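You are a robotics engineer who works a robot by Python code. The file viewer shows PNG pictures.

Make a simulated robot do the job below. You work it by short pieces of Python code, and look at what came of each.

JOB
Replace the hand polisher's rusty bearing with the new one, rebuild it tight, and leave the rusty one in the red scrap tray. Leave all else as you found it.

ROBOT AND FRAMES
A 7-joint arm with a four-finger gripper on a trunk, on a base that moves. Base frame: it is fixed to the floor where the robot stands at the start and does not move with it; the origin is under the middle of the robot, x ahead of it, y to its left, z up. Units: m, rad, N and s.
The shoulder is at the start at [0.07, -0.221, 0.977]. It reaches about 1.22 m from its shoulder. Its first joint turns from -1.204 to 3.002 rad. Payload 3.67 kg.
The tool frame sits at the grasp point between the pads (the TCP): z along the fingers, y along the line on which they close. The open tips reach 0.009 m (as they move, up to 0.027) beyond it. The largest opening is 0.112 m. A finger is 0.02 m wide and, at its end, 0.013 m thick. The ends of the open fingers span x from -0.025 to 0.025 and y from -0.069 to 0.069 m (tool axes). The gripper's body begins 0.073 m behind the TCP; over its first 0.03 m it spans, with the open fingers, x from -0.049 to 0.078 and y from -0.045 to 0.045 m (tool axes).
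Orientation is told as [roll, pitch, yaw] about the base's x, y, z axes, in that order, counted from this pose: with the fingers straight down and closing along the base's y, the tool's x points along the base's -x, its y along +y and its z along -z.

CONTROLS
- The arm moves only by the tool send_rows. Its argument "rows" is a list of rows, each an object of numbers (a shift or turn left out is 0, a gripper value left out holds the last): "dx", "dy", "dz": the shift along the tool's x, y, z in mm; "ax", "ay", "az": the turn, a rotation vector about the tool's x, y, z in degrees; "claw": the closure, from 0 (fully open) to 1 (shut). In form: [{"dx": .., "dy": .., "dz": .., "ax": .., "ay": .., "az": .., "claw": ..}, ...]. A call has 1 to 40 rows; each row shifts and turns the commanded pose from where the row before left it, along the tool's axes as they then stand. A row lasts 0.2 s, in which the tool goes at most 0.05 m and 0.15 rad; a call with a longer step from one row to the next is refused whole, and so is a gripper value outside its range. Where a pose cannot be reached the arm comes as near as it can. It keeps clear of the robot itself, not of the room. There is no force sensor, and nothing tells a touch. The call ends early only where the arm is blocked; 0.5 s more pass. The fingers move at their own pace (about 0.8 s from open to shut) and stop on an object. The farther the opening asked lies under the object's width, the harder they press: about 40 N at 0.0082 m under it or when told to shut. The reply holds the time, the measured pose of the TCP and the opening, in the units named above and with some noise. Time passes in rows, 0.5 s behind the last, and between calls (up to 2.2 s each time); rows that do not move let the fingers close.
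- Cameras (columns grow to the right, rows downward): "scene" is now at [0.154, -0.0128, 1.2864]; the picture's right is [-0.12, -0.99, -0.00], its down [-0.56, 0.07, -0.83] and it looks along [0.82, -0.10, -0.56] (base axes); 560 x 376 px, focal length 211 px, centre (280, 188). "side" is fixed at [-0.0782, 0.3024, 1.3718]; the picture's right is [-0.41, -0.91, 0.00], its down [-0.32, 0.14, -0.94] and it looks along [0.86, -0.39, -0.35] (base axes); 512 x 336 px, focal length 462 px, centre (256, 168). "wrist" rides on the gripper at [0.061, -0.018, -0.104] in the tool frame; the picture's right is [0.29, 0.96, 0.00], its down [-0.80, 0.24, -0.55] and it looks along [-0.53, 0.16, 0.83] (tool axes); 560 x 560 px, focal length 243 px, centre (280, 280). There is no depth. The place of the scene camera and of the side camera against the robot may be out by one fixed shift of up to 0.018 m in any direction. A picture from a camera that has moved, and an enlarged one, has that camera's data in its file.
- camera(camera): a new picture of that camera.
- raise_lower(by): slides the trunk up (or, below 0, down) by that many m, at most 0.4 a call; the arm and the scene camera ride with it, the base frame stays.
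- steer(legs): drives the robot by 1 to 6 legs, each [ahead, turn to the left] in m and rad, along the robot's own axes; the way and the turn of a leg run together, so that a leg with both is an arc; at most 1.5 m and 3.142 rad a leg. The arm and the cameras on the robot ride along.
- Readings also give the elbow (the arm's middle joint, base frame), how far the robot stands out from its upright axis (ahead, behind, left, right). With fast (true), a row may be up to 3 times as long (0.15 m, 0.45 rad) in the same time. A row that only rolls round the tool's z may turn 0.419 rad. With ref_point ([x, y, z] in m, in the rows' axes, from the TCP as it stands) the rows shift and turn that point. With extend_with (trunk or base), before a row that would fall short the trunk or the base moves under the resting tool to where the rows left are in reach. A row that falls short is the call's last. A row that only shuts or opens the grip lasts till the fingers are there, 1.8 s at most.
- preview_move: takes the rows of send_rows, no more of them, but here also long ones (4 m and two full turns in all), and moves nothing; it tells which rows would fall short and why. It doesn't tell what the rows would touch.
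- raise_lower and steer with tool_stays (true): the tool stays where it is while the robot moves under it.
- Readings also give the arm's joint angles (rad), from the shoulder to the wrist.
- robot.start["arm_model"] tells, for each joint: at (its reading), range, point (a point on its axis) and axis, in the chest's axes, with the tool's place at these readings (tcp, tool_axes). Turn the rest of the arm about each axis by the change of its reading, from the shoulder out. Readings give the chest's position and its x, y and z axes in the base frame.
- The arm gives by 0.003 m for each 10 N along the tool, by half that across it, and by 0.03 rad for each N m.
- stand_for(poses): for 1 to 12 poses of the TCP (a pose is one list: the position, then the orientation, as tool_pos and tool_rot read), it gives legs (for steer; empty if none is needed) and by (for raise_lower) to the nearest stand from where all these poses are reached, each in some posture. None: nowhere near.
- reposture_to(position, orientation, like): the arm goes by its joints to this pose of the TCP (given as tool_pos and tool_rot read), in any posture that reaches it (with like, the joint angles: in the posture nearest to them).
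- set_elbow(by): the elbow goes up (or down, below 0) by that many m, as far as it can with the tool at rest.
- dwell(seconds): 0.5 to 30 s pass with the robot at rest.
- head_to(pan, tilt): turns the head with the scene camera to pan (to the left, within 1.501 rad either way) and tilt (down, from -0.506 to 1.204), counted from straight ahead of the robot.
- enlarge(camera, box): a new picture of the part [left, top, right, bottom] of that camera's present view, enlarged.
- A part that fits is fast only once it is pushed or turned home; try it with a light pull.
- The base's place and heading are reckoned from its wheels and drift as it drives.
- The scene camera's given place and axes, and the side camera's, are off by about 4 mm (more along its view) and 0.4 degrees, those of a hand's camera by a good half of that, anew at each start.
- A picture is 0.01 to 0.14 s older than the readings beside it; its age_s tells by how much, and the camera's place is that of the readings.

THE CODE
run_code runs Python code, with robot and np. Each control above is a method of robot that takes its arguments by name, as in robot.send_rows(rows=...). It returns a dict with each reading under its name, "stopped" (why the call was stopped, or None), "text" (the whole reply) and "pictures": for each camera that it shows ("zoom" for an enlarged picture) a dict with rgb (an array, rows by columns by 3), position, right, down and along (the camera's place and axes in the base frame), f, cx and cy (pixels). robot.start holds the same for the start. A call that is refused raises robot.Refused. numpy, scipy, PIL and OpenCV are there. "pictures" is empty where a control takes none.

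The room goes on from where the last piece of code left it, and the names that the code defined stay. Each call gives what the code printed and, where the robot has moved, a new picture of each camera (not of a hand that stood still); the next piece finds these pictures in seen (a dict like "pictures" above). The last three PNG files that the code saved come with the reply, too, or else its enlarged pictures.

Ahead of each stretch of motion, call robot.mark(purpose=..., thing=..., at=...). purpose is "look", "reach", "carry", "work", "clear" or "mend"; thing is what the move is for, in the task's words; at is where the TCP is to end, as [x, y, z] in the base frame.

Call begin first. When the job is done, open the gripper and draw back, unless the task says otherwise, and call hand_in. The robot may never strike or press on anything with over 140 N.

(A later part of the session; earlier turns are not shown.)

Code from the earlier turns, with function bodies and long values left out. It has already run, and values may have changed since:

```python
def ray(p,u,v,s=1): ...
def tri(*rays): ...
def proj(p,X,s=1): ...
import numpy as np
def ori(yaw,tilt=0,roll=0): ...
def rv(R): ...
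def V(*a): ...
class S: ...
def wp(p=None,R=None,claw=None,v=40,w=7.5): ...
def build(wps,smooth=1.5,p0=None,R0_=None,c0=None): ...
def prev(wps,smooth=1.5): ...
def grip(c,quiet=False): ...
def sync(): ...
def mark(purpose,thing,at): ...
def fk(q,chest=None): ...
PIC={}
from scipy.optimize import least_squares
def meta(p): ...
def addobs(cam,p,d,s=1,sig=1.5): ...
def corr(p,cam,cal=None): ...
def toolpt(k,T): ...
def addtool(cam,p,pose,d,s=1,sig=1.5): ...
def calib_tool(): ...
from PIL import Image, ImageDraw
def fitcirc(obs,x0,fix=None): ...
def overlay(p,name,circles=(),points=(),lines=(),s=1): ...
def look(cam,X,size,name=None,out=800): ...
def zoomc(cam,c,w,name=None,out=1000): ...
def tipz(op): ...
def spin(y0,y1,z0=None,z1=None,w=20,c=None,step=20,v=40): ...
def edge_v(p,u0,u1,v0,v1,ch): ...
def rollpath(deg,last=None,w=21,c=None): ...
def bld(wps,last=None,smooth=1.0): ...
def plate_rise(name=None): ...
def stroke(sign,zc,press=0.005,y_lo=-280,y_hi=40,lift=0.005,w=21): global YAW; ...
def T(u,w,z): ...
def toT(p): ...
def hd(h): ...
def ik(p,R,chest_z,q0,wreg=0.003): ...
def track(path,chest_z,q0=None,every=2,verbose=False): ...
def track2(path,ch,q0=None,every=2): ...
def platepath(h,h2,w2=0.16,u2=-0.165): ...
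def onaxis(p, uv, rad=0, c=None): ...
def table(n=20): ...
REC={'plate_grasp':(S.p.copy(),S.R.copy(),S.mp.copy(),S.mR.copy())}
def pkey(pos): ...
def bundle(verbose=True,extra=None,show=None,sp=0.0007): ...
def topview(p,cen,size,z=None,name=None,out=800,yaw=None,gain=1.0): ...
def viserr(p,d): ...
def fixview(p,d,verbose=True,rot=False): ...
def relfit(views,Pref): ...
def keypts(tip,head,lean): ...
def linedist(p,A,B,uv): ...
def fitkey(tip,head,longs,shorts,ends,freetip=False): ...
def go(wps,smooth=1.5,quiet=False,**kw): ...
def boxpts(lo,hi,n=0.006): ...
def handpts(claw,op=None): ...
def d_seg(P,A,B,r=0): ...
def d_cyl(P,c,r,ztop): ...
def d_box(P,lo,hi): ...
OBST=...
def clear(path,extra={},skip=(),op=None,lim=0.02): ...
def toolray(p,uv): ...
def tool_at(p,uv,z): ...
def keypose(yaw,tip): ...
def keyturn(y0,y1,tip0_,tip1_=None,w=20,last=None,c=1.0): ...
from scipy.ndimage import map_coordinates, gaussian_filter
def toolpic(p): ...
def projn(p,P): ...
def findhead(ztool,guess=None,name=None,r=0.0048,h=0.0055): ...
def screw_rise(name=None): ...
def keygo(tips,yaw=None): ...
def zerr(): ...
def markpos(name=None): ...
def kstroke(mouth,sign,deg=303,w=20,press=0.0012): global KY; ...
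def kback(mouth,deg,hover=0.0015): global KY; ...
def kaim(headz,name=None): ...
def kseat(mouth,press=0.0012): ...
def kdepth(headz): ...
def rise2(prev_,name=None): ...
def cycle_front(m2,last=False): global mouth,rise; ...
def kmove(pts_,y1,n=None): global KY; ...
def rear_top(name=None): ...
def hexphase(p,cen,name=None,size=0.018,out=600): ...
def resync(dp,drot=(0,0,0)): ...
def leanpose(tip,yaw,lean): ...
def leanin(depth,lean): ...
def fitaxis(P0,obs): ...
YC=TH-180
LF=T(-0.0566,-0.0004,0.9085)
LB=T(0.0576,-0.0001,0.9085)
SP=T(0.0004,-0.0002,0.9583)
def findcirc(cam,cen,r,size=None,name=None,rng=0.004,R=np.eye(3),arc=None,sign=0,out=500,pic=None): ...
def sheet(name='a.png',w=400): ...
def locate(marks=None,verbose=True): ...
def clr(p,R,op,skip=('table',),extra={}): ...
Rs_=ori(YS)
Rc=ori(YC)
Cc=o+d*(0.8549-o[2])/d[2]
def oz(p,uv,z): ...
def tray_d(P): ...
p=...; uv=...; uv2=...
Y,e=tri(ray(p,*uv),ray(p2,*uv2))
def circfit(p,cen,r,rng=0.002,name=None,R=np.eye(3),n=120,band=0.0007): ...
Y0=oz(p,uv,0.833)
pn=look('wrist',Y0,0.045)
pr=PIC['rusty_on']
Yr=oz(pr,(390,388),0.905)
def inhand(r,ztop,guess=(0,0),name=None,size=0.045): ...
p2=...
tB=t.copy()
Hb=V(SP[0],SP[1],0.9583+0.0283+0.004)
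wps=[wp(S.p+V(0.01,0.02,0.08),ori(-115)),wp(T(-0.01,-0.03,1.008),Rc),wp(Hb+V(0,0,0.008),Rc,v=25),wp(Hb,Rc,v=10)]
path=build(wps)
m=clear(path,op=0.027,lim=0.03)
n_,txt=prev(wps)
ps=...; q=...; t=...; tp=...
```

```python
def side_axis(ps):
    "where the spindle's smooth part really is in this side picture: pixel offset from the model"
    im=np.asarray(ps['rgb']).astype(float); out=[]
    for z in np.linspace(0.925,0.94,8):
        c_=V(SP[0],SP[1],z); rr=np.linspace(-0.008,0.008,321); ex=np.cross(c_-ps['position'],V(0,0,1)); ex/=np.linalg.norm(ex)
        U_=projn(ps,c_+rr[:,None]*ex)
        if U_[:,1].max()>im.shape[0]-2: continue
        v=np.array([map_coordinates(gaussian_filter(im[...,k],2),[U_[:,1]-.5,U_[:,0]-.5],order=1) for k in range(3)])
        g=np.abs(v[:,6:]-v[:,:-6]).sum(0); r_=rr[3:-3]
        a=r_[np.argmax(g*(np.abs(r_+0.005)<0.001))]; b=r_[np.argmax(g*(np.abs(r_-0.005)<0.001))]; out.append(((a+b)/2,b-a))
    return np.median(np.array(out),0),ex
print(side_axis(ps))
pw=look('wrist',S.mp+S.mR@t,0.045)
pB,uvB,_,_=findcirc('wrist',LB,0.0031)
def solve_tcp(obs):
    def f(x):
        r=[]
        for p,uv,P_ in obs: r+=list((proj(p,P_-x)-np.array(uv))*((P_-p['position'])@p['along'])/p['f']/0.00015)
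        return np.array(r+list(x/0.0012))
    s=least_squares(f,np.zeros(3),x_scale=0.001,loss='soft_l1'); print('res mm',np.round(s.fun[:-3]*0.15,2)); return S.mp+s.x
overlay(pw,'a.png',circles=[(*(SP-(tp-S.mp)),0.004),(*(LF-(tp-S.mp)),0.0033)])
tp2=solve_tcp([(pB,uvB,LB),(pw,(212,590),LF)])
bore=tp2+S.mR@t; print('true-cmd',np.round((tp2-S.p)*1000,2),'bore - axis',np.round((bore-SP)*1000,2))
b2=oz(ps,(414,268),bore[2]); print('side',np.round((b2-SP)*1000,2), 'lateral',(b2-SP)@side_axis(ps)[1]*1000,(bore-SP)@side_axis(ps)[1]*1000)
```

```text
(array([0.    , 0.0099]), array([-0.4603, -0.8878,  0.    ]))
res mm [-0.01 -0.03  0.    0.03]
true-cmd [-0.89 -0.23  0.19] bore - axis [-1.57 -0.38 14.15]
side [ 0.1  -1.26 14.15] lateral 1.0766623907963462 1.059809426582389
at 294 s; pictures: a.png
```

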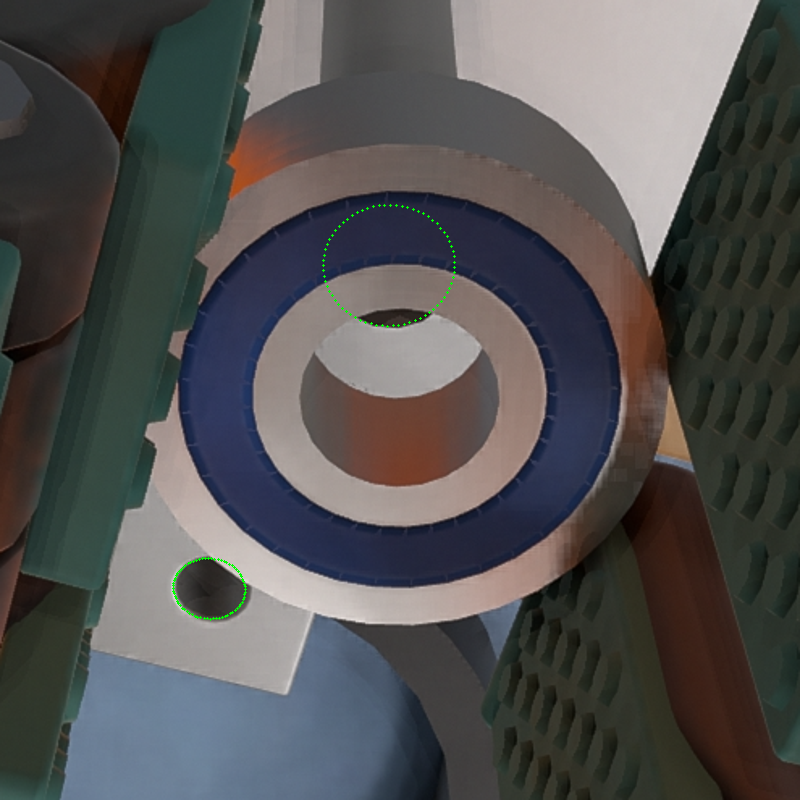

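```python
def bore_off(t,marks=None,name=None):
    S.dbg=[]
    tp=locate(marks or [(LF,0.0031),(LB,0.0031)]); b=tp+S.mR@t; print('bore-axis mm',np.round((b-SP)*1000,2)); return tp,b-SP
d=-(bore-SP)*V(1,1,0)
go([wp(S.p+d+V(0,0,-0.002),v=3),wp(S.p+d+V(0,0,-0.005),v=3)],smooth=0.5)
tp,off=bore_off(t); sheet('a.png')
pw=look('wrist',S.mp+S.mR@t,0.045,'b.png'); ps=look('side',V(SP[0],SP[1],0.955),0.06,'c.png')
```

```text
t 294.8 stopped None | meas [ 0.7484 -0.1216  0.9857] rpy [ -0.05   0.19 169.54] | meas-cmd mm [-1.81 -1.29  0.05] deg [ 0.01 -0.2  -0.16] | open 0.0272 
   q [1.73  0.653 1.295 1.717 1.67  1.375 1.222] elbow [0.4777, -0.5089, 1.3004] chest z 1.2373 base [-0.023, 0.0029, -0.001]
scores [(np.float64(0.24), np.float64(0.13)), (np.float64(0.22), np.float64(0.13))] res mm [-0.14 -0.    0.12 -0.  ] true-cmd [-0.25 -0.65  1.2 ]
bore-axis mm [ 0.77 -0.4  10.16]
at 295 s; pictures: scene, wrist, side, a.png, b.png, c.png
```

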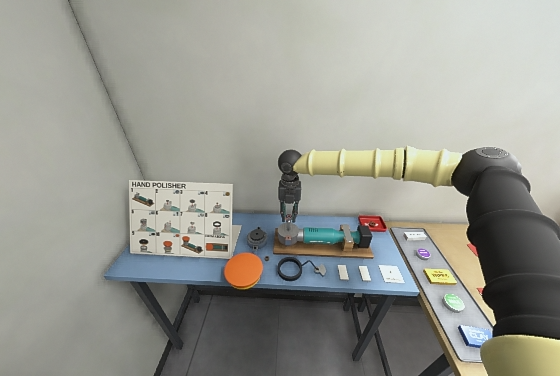

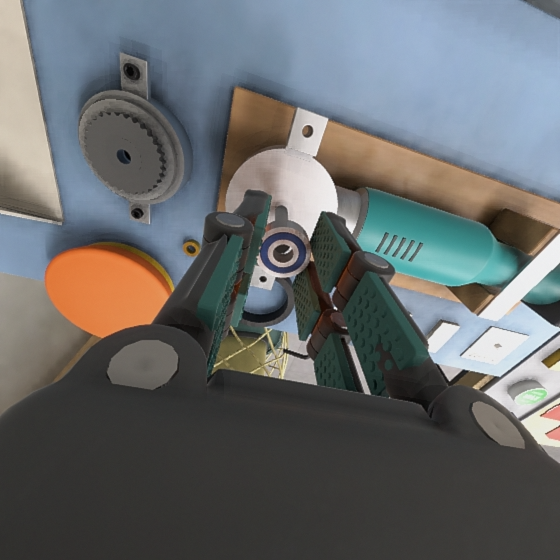

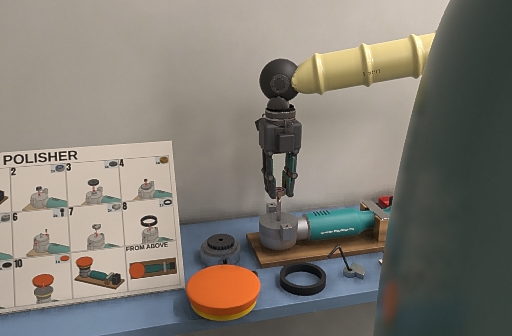

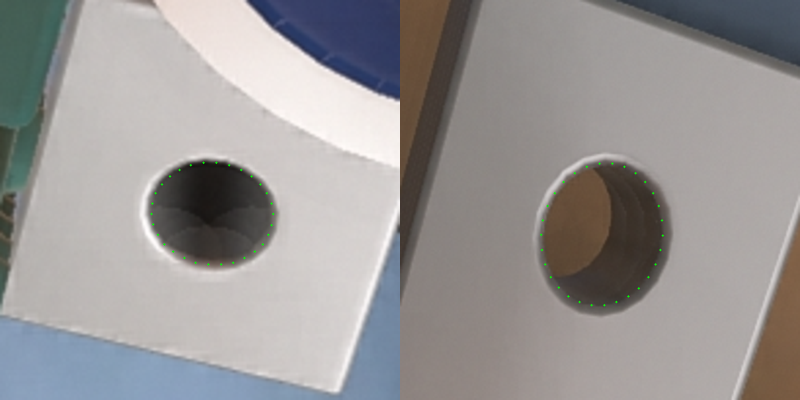

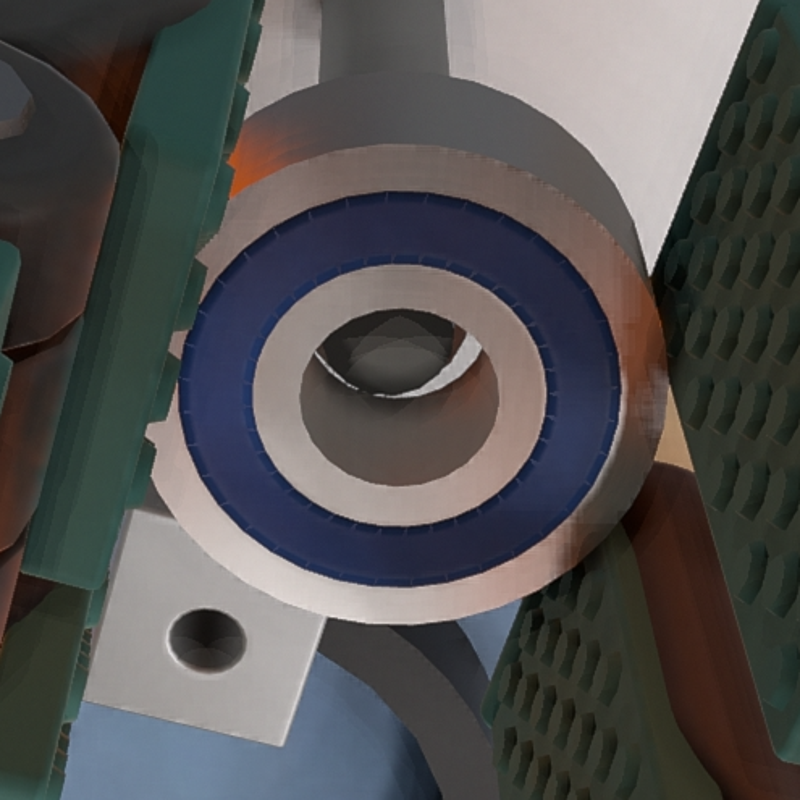

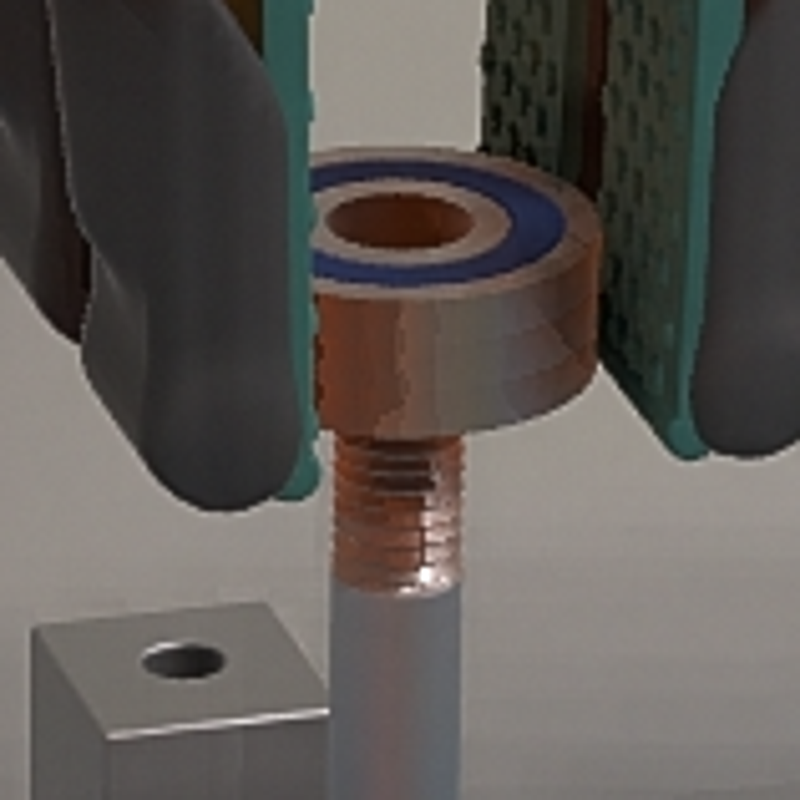

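```python
d=V(-0.0007,0.00045,0)
go([wp(S.p+d+V(0,0,-0.0008),v=2),wp(S.p+d+V(0,0,-0.008),v=3)],smooth=0.5)
S.dbg=[]; tp,off=bore_off(t)
t2,q=inhand(0.0083,t[2],t[:2],name='b.png'); print(np.round(t2*1000,2),q)
```

```text
t 296.0 stopped None | meas [ 0.7475 -0.1206  0.9746] rpy [  0.02   0.24 169.41] | meas-cmd mm [-1.97 -0.73 -2.97] deg [-0.06 -0.23 -0.29] | open 0.0272 
   q [1.721 0.651 1.288 1.719 1.66  1.363 1.225] elbow [0.4783, -0.5093, 1.2927] chest z 1.2372 base [-0.023, 0.0029, -0.001]
scores [(np.float64(0.24), np.float64(0.13)), (np.float64(0.21), np.float64(0.13))] res mm [ 0.04  0.04 -0.03 -0.04] true-cmd [-0.5  -1.34 -1.5 ]
bore-axis mm [-0.17 -0.66 -0.54]
[-0.69  0.27 18.56] 1.0
at 296 s; pictures: scene, wrist, side, b.png
```

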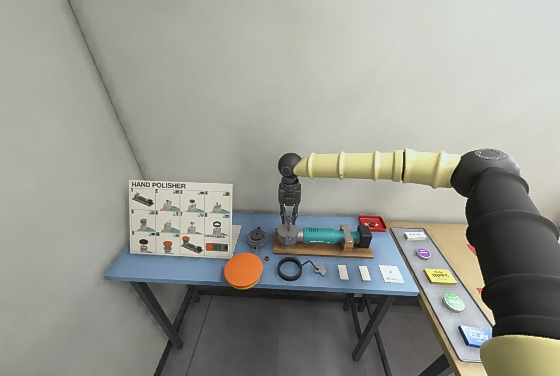

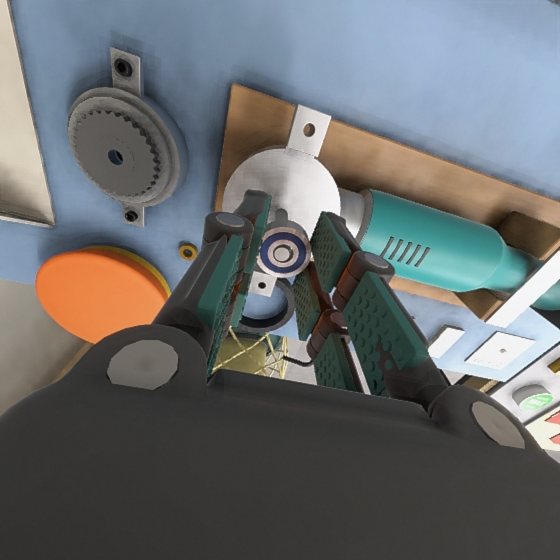

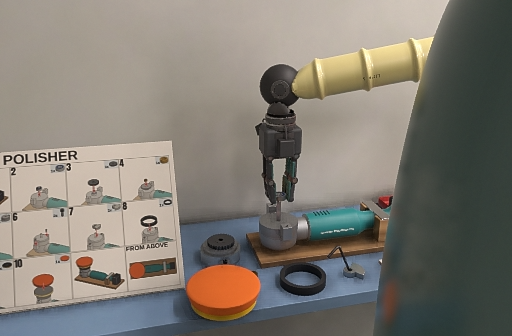

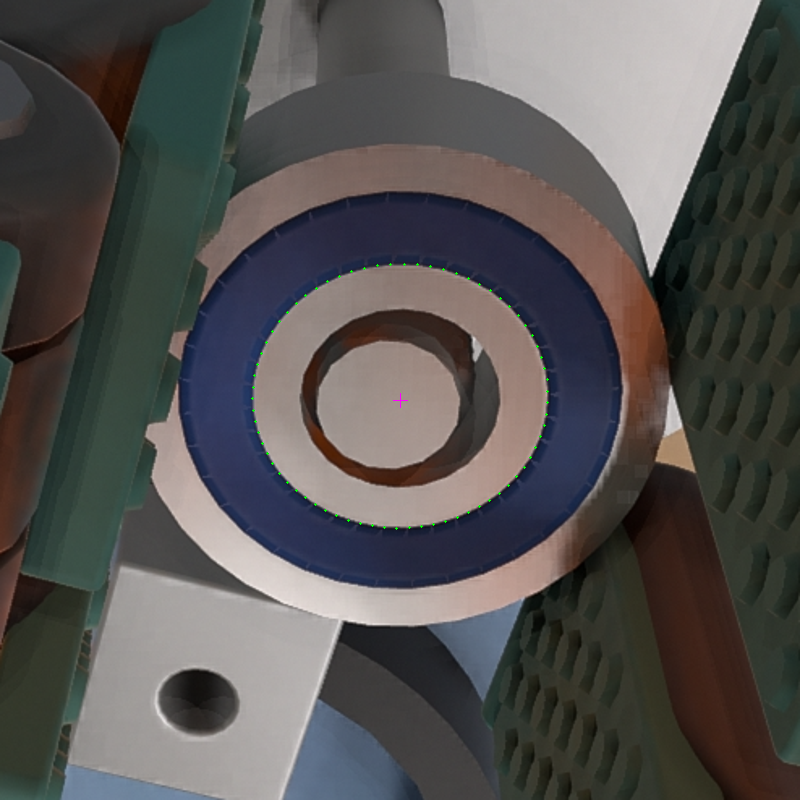

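```python
t=t2
zhome=S.p[2]-(SP[2]+off[2]-0.905)
p1=S.p+V(0.0001,0.0006,0)
mark('work','new bearing',V(p1[0],p1[1],zhome))
go([wp(p1+V(0,0,-0.006),v=6),wp(V(p1[0],p1[1],zhome+0.004),v=12),wp(V(p1[0],p1[1],zhome-0.005),v=4)],smooth=0.7)
S.dbg=[]; tp=locate(); print('tcp',toT(tp),'zhome',zhome)
t2,q=inhand(0.0123,t[2],t[:2]); print(np.round(t2*1000,2),q)
ps_press=look('side',V(SP[0],SP[1],0.905),0.07,'b.png')
r=robot.enlarge(camera='side',box=[0,160,90,320])['pictures']['zoom']; Image.fromarray(np.asarray(r['rgb']).astype(np.uint8)).save('a.png')
r=robot.enlarge(camera='side',box=[65,150,185,270])['pictures']['zoom']; Image.fromarray(np.asarray(r['rgb']).astype(np.uint8)).resize((900,900),Image.BICUBIC).save('c.png')
```

```text
t 297.8 stopped None | meas [ 0.7485 -0.1198  0.9221] rpy [  0.1    0.17 169.44] | meas-cmd mm [-1.1  -0.5   2.29] deg [-0.13 -0.15 -0.26] | open 0.0272 
   q [1.672 0.637 1.25  1.702 1.616 1.302 1.229] elbow [0.4858, -0.5034, 1.2695] chest z 1.2362 base [-0.023, 0.0029, -0.001]
scores [(np.float64(0.24), np.float64(0.13)), (np.float64(0.21), np.float64(0.13)), (np.float64(0.25), np.float64(-0.05))] res mm [-0.04  0.3   0.02 -0.01  0.03 -0.26] true-cmd [-0.04 -1.38  3.32]
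tcp [0.0013 0.     0.9232] zhome 0.9248353898084763
[-0.06  0.07 17.31] 0.8583333333333333
at 298 s; pictures: scene, wrist, side, b.png, a.png, c.png
```

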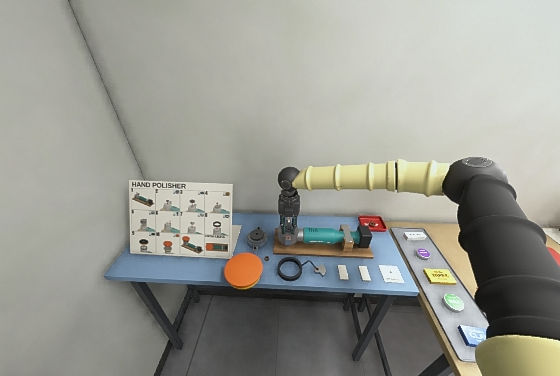

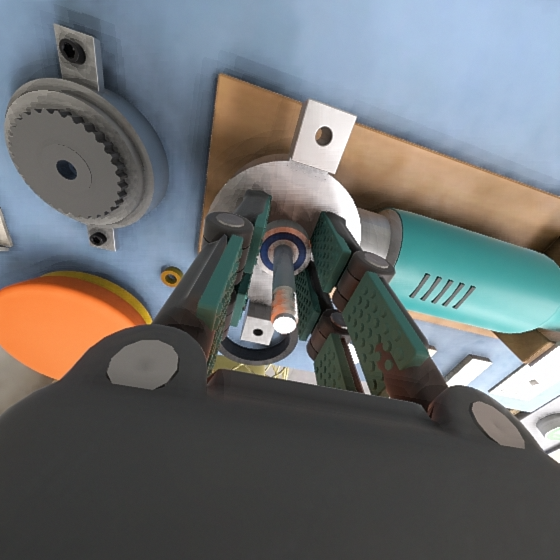

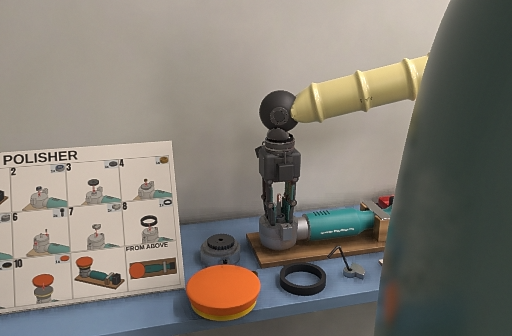

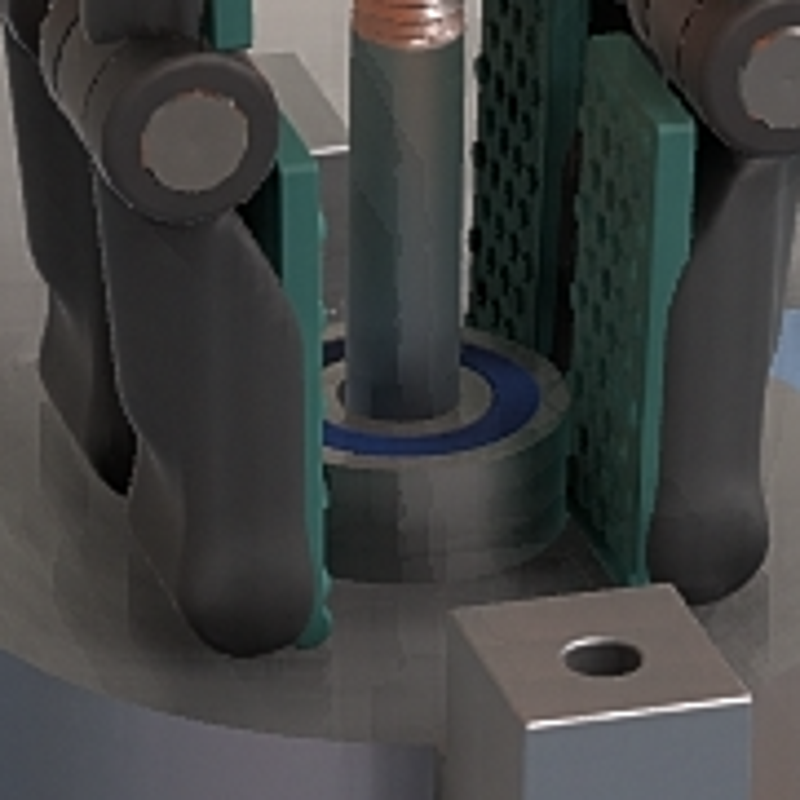

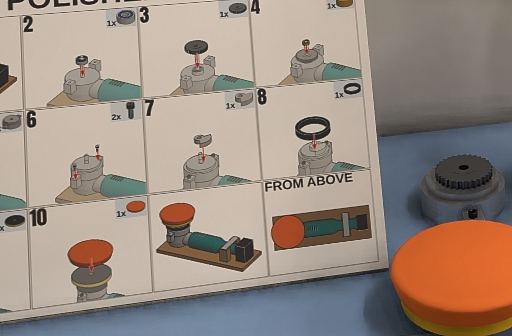

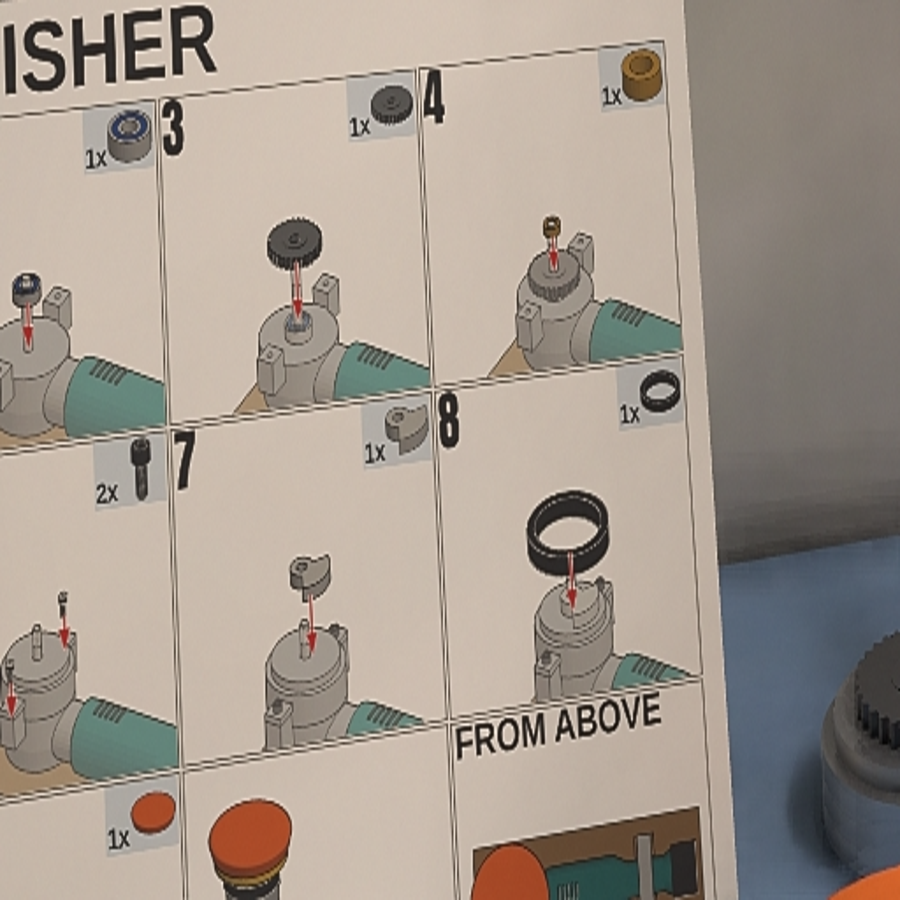

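```python
mark('clear','new bearing',V(SP[0],SP[1],1.0))
go([wp(V(S.p[0],S.p[1],zhome-0.0005),v=5)],smooth=0.3,quiet=True); grip(0.62,quiet=True)
ps=look('side',V(SP[0],SP[1],0.915),0.11,'a.png')
Pg=REC['gear_laid'][0]
wps=[wp(V(S.p[0],S.p[1],0.995),Rc,0.58),wp(V(S.p[0]+0.005,S.p[1]+0.03,1.005),Rc,0.5),wp(V(Pg[0],Pg[1]-0.01,0.98),Rc,0.33),wp(Pg+V(0,0,0.016),Rc,0.33,v=28)]
path=build(wps,1.2); m=clear(path)
if m>0.003:
    mark('reach','gear',Pg); go(wps,1.2)
    S.dbg=[]
    tg,q=inhand(0.0055,0.016+0.0155,name='b.png',size=0.03); print(np.round(tg*1000,2),q)
    pw=look('wrist',V(Cc[0],Cc[1],0.865),0.1,'c.png')
```

```text
clearance mm {'head': (10.3, 0), 'spindle': (12.2, 2), 'cover': (19.4, 9), 'gear': (11.5, 9)} of 10
t 301.8 stopped None | meas [0.7718 0.0085 0.8941] rpy [ -0.27   0.01 169.43] | meas-cmd mm [ 0.97 -2.95 -2.41] deg [ 0.26 -0.06 -0.27] | open 0.0751 
   q [1.621 0.401 1.264 1.541 1.627 1.279 1.307] elbow [0.54, -0.3934, 1.2476] chest z 1.2361 base [-0.023, 0.0029, -0.001]
[-2.19 -1.66 29.48] 0.925
at 302 s; pictures: scene, wrist, side, a.png, b.png, c.png
```

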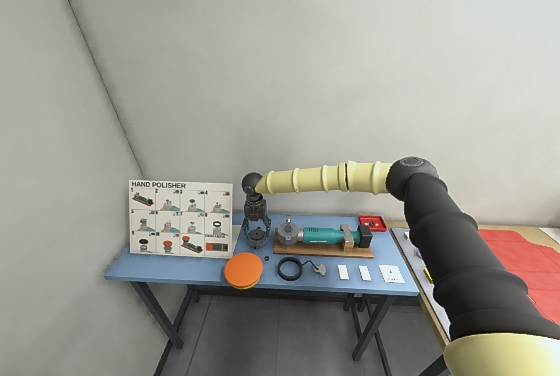

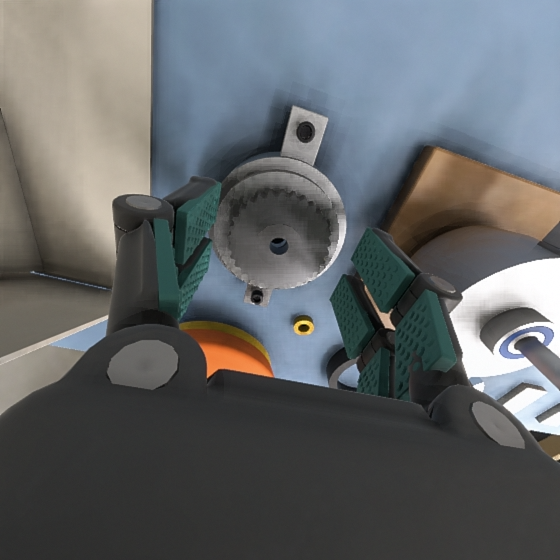

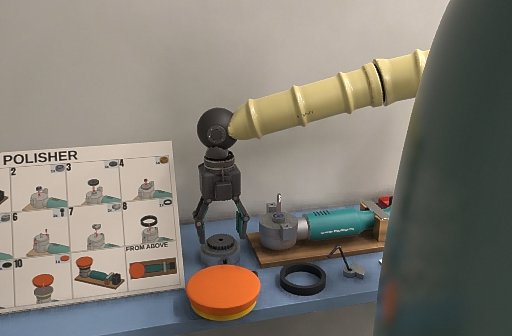

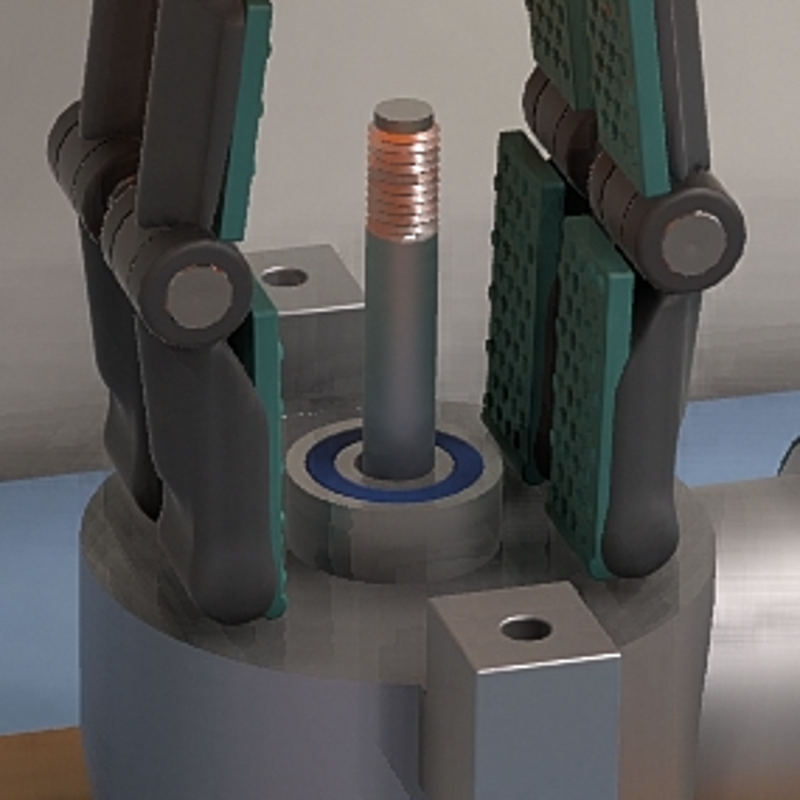

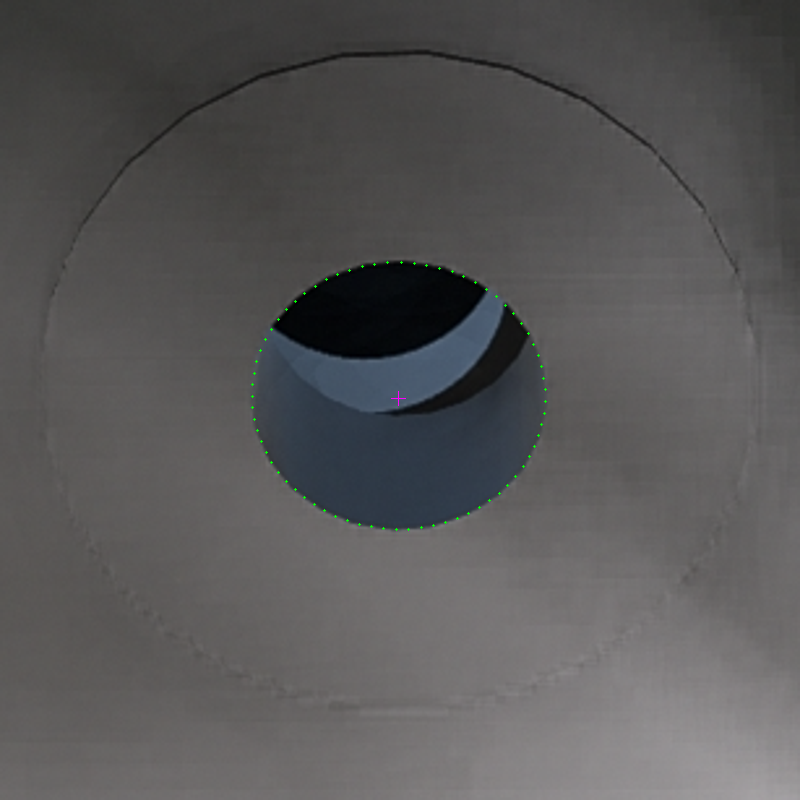

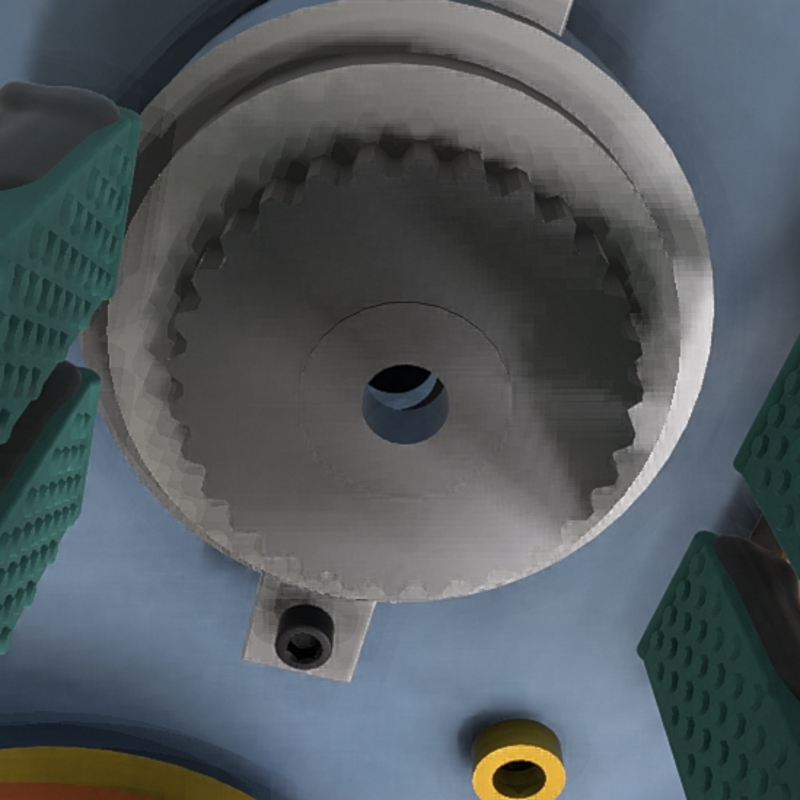

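```python
go([wp(S.p+S.R@(tg-V(0,0,0.0157)),claw=0.38,v=12)],smooth=0.7,quiet=True)
tg,q=inhand(0.0055,0.0157,size=0.03); print(np.round(tg*1000,2),q)
if np.abs(tg[:2]).max()<0.002 and 0.0135<tg[2]<0.018:
    print(grip(1.0,quiet=True))
    mark('carry','gear',V(SP[0],SP[1],0.9314))
    Hg=V(SP[0],SP[1],0.9583+0.0108+tg[2]+0.004)
    wps=[wp(S.p+V(0,0,0.05),v=30),wp(V(S.p[0]-0.004,S.p[1]-0.025,1.0)),wp(V(SP[0],SP[1],1.003)),wp(Hg,v=12)]
    path=build(wps,1.2); m=clear(path,op=0.057); print([np.round(toT(a[0]),3) for a in path])
    go(wps,1.2)
    tg,q=inhand(0.0055,tg[2],size=0.03,name='b.png'); print(np.round(tg*1000,2),q)
    tp,off=bore_off(tg); sheet('a.png')
    ps=look('side',V(SP[0],SP[1],0.962),0.09,'c.png')
```

```text
[ 1.61  0.59 16.02] 0.9333333333333333
0.0569
clearance mm {'spindle': (18.1, 6), 'cover': (8.4, 0), 'gear': (-2.6, 0)} of 9
[array([-0.004,  0.135,  0.894]), array([-0.004,  0.135,  0.922]), array([-0.003,  0.127,  0.955]), array([-0.003,  0.112,  0.988]), array([-0.002,  0.082,  1.001]), array([-0.001,  0.044,  1.002]), array([0.   , 0.01 , 1.002]), array([ 0.   , -0.   ,  0.994]), array([ 0.   , -0.   ,  0.989])]
t 305.7 stopped None | meas [ 0.7491 -0.12    0.9862] rpy [ -0.29   0.01 169.51] | meas-cmd mm [ 0.52  0.72 -2.95] deg [ 0.29 -0.06 -0.19] | open 0.0569 
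   q [1.73  0.654 1.297 1.719 1.672 1.374 1.22 ] elbow [0.4749, -0.5112, 1.2944] chest z 1.2382 base [-0.023, 0.0029, -0.001]
[ 0.52 -0.04 16.58] 0.925
scores [(np.float64(0.01), np.float64(-0.04)), (np.float64(0.21), np.float64(0.13))] res mm [-3.2  -0.01  1.21  0.01] true-cmd [0.82 0.93 4.9 ]
bore-axis mm [ 1.35  0.96 19.14]
at 306 s; pictures: scene, wrist, side, b.png, a.png, c.png
```

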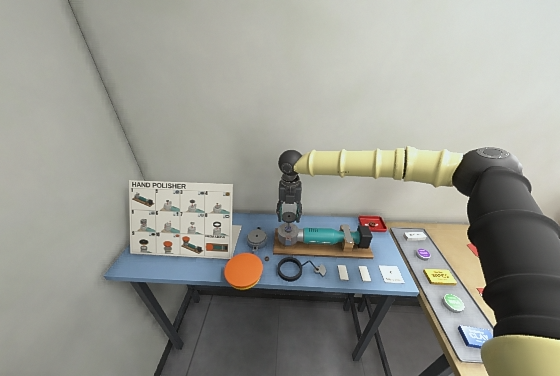

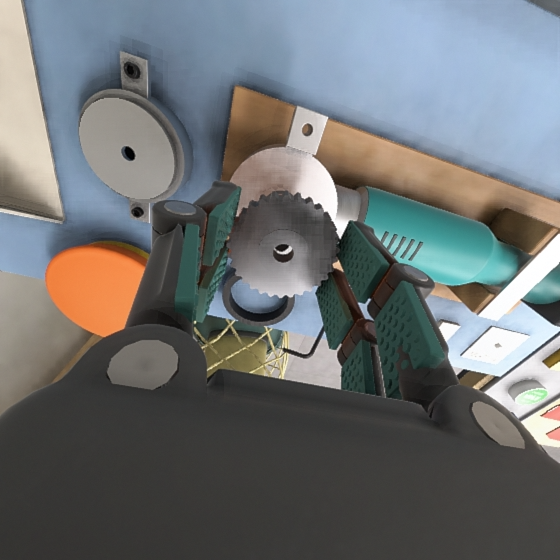

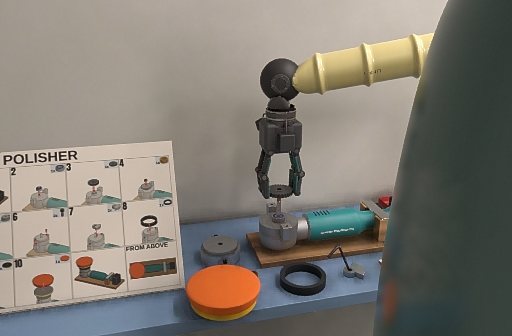

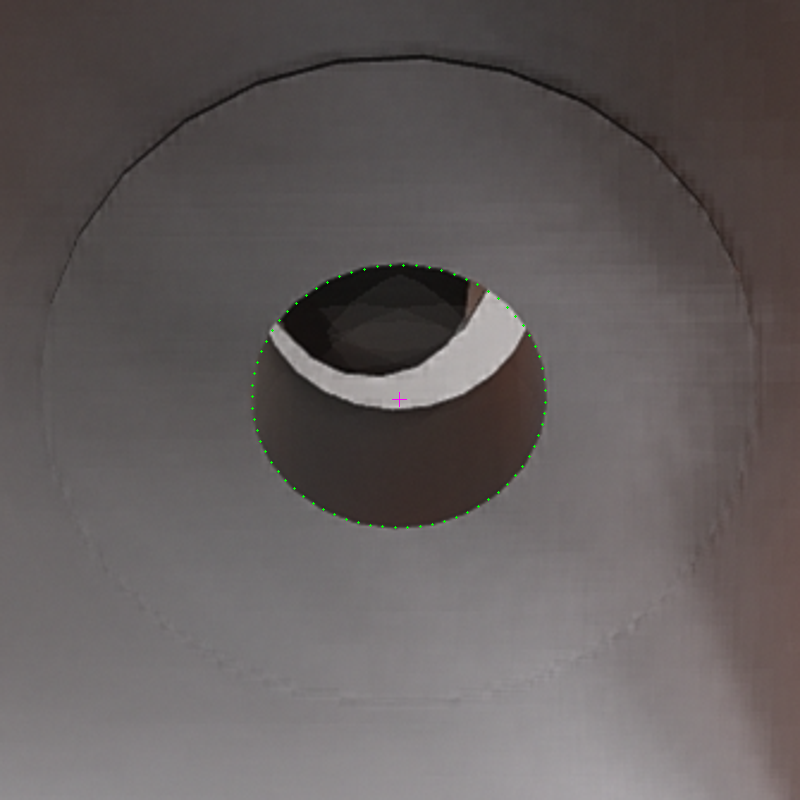

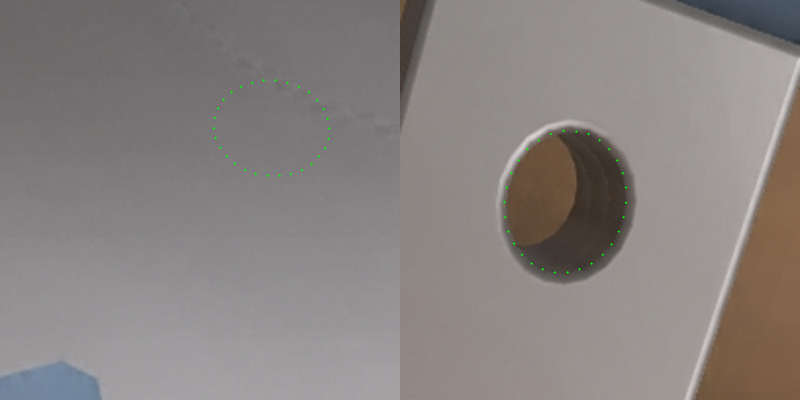

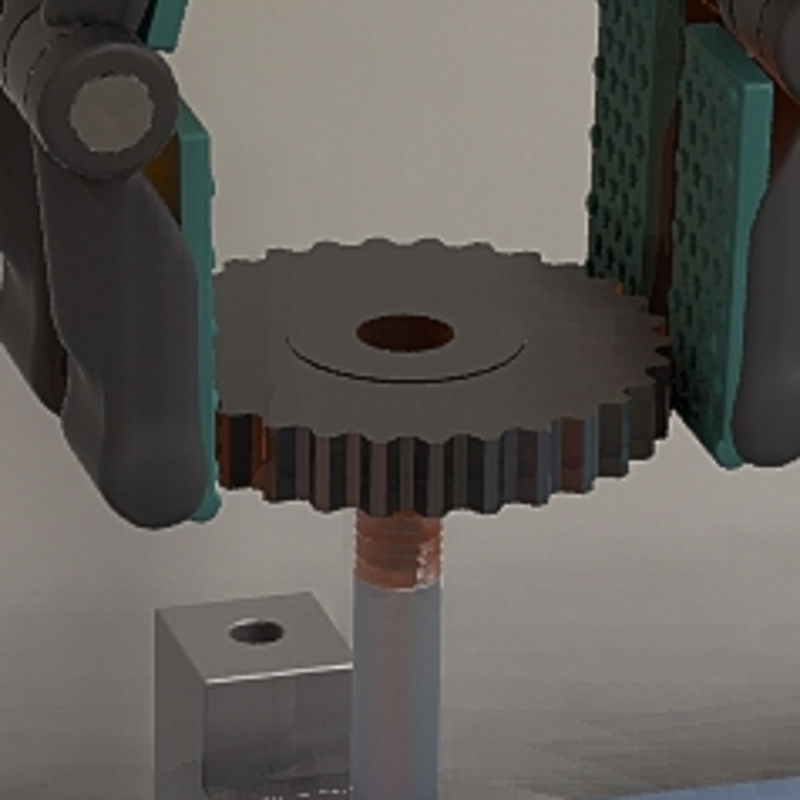

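```python
def align(t,rb,tipuv=None,pw=None,useLB=True,name=None,side_uv=None,ps=None):
    "offset of the held part's bore (top centre t in tool frame) from the spindle axis"
    S.dbg=[]
    b0=S.mp+S.mR@t
    if ps is None:
        ps,side_uv,sc,dk=findcirc('side',b0,rb,rng=0.004,size=0.03); 
    if useLB: pB,uvB,scB,_=findcirc('wrist',LB,0.0031)
    th=np.linspace(0,2*np.pi,721); C=SP+0.004*np.stack([np.cos(th),np.sin(th),0*th],1)
    def f(x):
        r=list((proj(ps,b0+x)-side_uv)*((b0-ps['position'])@ps['along'])/ps['f']/0.00015)
        if useLB: r+=list((proj(pB,LB-x)-uvB)*((LB-pB['position'])@pB['along'])/pB['f']/0.0004)
        if tipuv is not None:
            U_=projn(pw,C-x); c_=proj(pw,SP-x); k=((SP-pw['position'])@pw['along'])/pw['f']
            for w in tipuv:
                i=np.argmin(((U_-w)**2).sum(1)); n=U_[i]-c_; n/=np.linalg.norm(n); r.append((np.array(w)-U_[i])@n*k/0.0002)
        return np.array(r+list(x/0.003))
    s=least_squares(f,np.zeros(3),x_scale=0.001,diff_step=None,loss='soft_l1',jac='3-point'); 
    off=b0+s.x-SP; print('res',np.round(s.fun[:-3],1),'true-cmd',np.round((S.mp+s.x-S.p)*1000,2),'bore-axis mm',np.round(off*1000,2))
    if name: sheet(name)
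    return off
pw=look('wrist',S.mp+S.mR@tg,0.03,'b.png')
off=align(tg,0.0055,[(283,325),(310,356),(345,373),(375,376),(410,368),(445,349),(466,322),(469,285)],pw,name='a.png')
off_=align(tg,0.0055)
```

```text
res [-1.7  0.1  0.4 -1.1 -0.3 -0.2 -0.   0.  -0.1  0.5  0.8 -0.2] true-cmd [ 0.41 -0.98 -2.79] bore-axis mm [ 0.94 -0.95 11.45]
res [-0.3  0.  -0.7 -0.4] true-cmd [ 0.7  -1.39 -2.94] bore-axis mm [ 1.23 -1.36 11.31]
at 306 s; pictures: b.png, a.png
```

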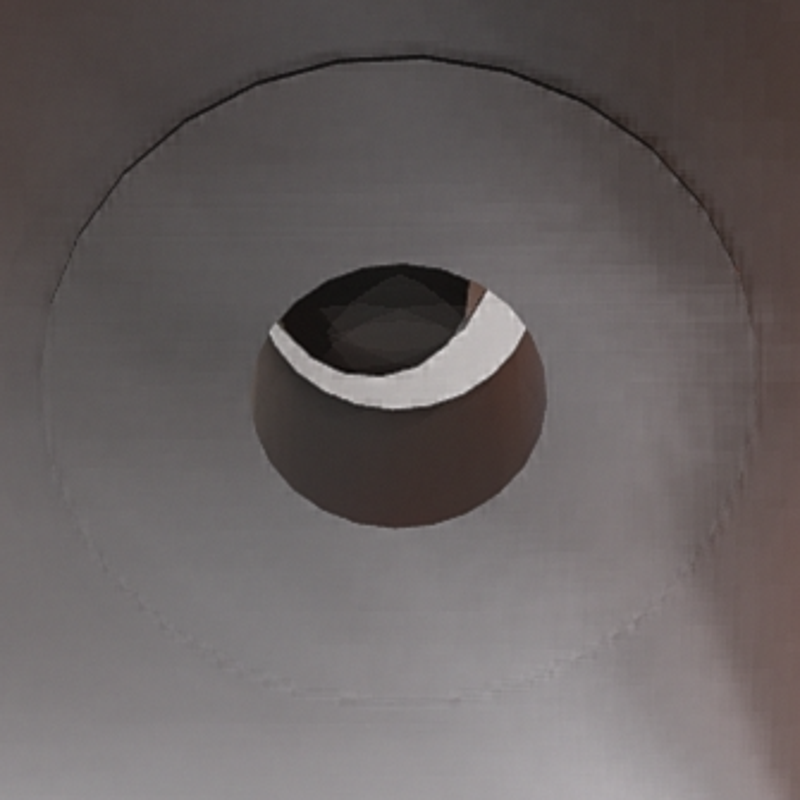

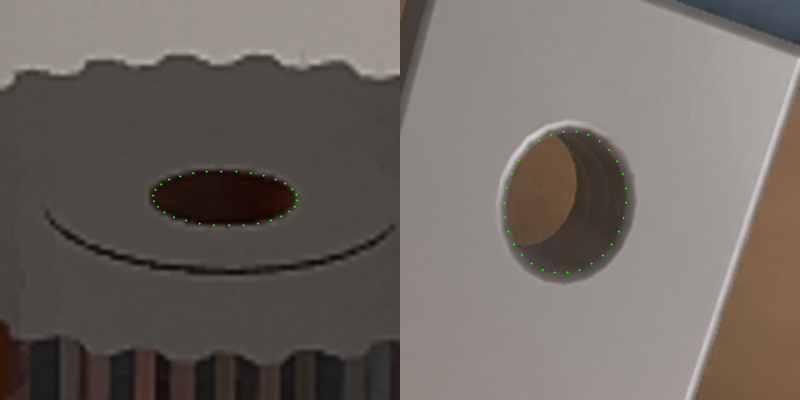

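```python
d=V(-0.0009,0.0012,0)
go([wp(S.p+d,v=1.5),wp(S.p+d+V(0,0,-0.009),v=3)],smooth=0.5)
off=align(tg,0.0055)
pw=look('wrist',S.mp+S.mR@tg,0.03,'b.png')
```

```text
t 307.0 stopped None | meas [ 0.7485 -0.1191  0.9794] rpy [ -0.19  -0.07 169.48] | meas-cmd mm [ 0.74  0.41 -0.73] deg [ 0.2   0.03 -0.22] | open 0.0569 
   q [1.723 0.651 1.292 1.719 1.665 1.365 1.225] elbow [0.4769, -0.5104, 1.2948] chest z 1.2382 base [-0.023, 0.0029, -0.001]
res [-0.1 -0.  -0.3 -0.2] true-cmd [ 0.95 -0.53 -1.95] bore-axis mm [0.55 0.67 3.29]
at 307 s; pictures: scene, wrist, side, b.png
```

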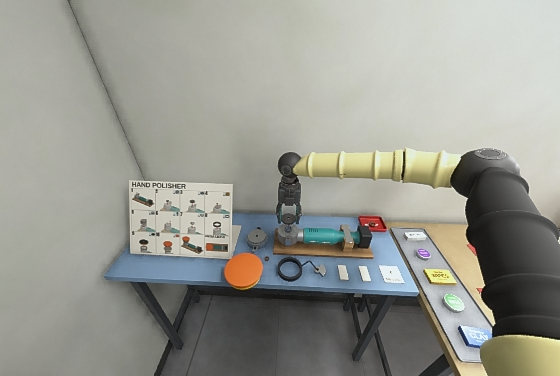

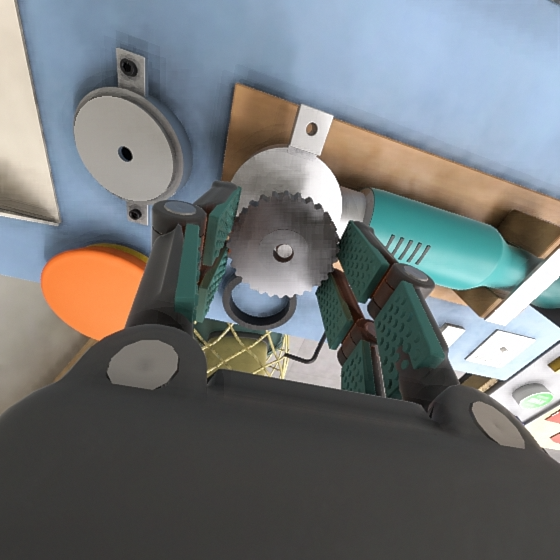

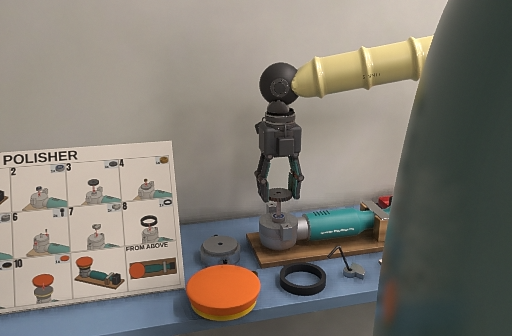

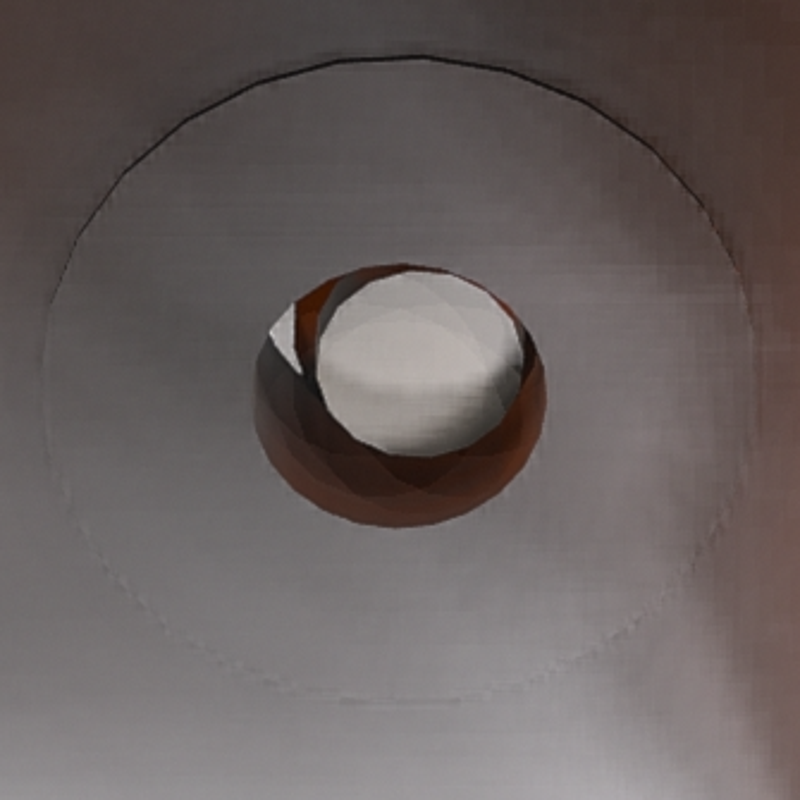

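```python
zhome=S.p[2]-(SP[2]+off[2]-0.9157)
p1=S.p+V(-0.0005,-0.0006,0)
mark('work','gear',V(p1[0],p1[1],zhome))
go([wp(p1+V(0,0,-0.006),v=6),wp(V(p1[0],p1[1],zhome+0.004),v=12),wp(V(p1[0],p1[1],zhome-0.003),v=4),wp(V(p1[0],p1[1],zhome-0.0005),v=4)],smooth=0.7)
S.dbg=[]; tp=locate(); print('tcp',toT(tp),'zhome',zhome)
ps=look('side',V(SP[0],SP[1],0.915),0.11,'a.png')
if tp[2]<0.9332:
    mark('clear','gear',V(SP[0],SP[1],1.0)); grip(0.35,quiet=True)
    ps=look('side',V(SP[0],SP[1],0.915),0.11,'a.png')
    Ps=REC['sp_laid'][0]; del OBST['gear']
    wps=[wp(V(S.p[0],S.p[1],0.995),Rc,0.4),wp(T(-0.04,0.04,1.0),ori(YC-20),0.6),wp(Ps+V(0,0,0.08),Rs_,0.74),wp(Ps+V(0,0,0.016),Rs_,0.74,v=25)]
    path=build(wps,1.2); m=clear(path)
    if m>0.003:
        mark('reach','brass spacer',Ps); go(wps,1.2)
        ts,q=inhand(0.0095,0.016+0.0195,name='b.png',size=0.035); print(np.round(ts*1000,2),q)
        ts2,q=inhand(0.0055,ts[2],ts[:2],size=0.035); print(np.round(ts2*1000,2),q)
```

```text
t 308.8 stopped None | meas [ 0.7469 -0.1206  0.9322] rpy [ -0.39   0.08 169.45] | meas-cmd mm [-0.33 -0.46 -1.56] deg [ 0.37 -0.15 -0.25] | open 0.0569 
   q [1.681 0.644 1.257 1.712 1.625 1.309 1.23 ] elbow [0.482, -0.5075, 1.2783] chest z 1.2382 base [-0.023, 0.0029, -0.001]
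scores [(np.float64(0.24), np.float64(0.13)), (np.float64(0.21), np.float64(0.13)), (np.float64(0.25), np.float64(-0.05))] res mm [ 0.02  0.23  0.07  0.   -0.08 -0.29] true-cmd [ 0.64 -0.74 -0.83]
tcp [-0.0003 -0.0005  0.9329] zhome 0.9342336801215128
clearance mm {'table': (17.2, 11), 'board': (16.0, 11), 'spindle': (14.7, 3), 'plate': (16.8, 10), 'cover': (19.9, 11), 'spacer': (10.5, 11)} of 12
t 312.2 stopped None | meas [ 0.6726 -0.0208  0.8611] rpy [ -0.17   0.1  124.92] | meas-cmd mm [ 0.02  1.52 -2.58] deg [ 0.01 -0.19 -0.08] | open 0.029 
   q [1.628 0.513 1.192 1.82  1.531 1.218 2.267] elbow [0.5188, -0.4459, 1.251] chest z 1.2362 base [-0.023, 0.0029, -0.001]
[-0.65  0.81 35.47] 0.9416666666666667
[-0.09  0.65 34.21] 0.95
at 312 s; pictures: scene, wrist, side, a.png, b.png
```

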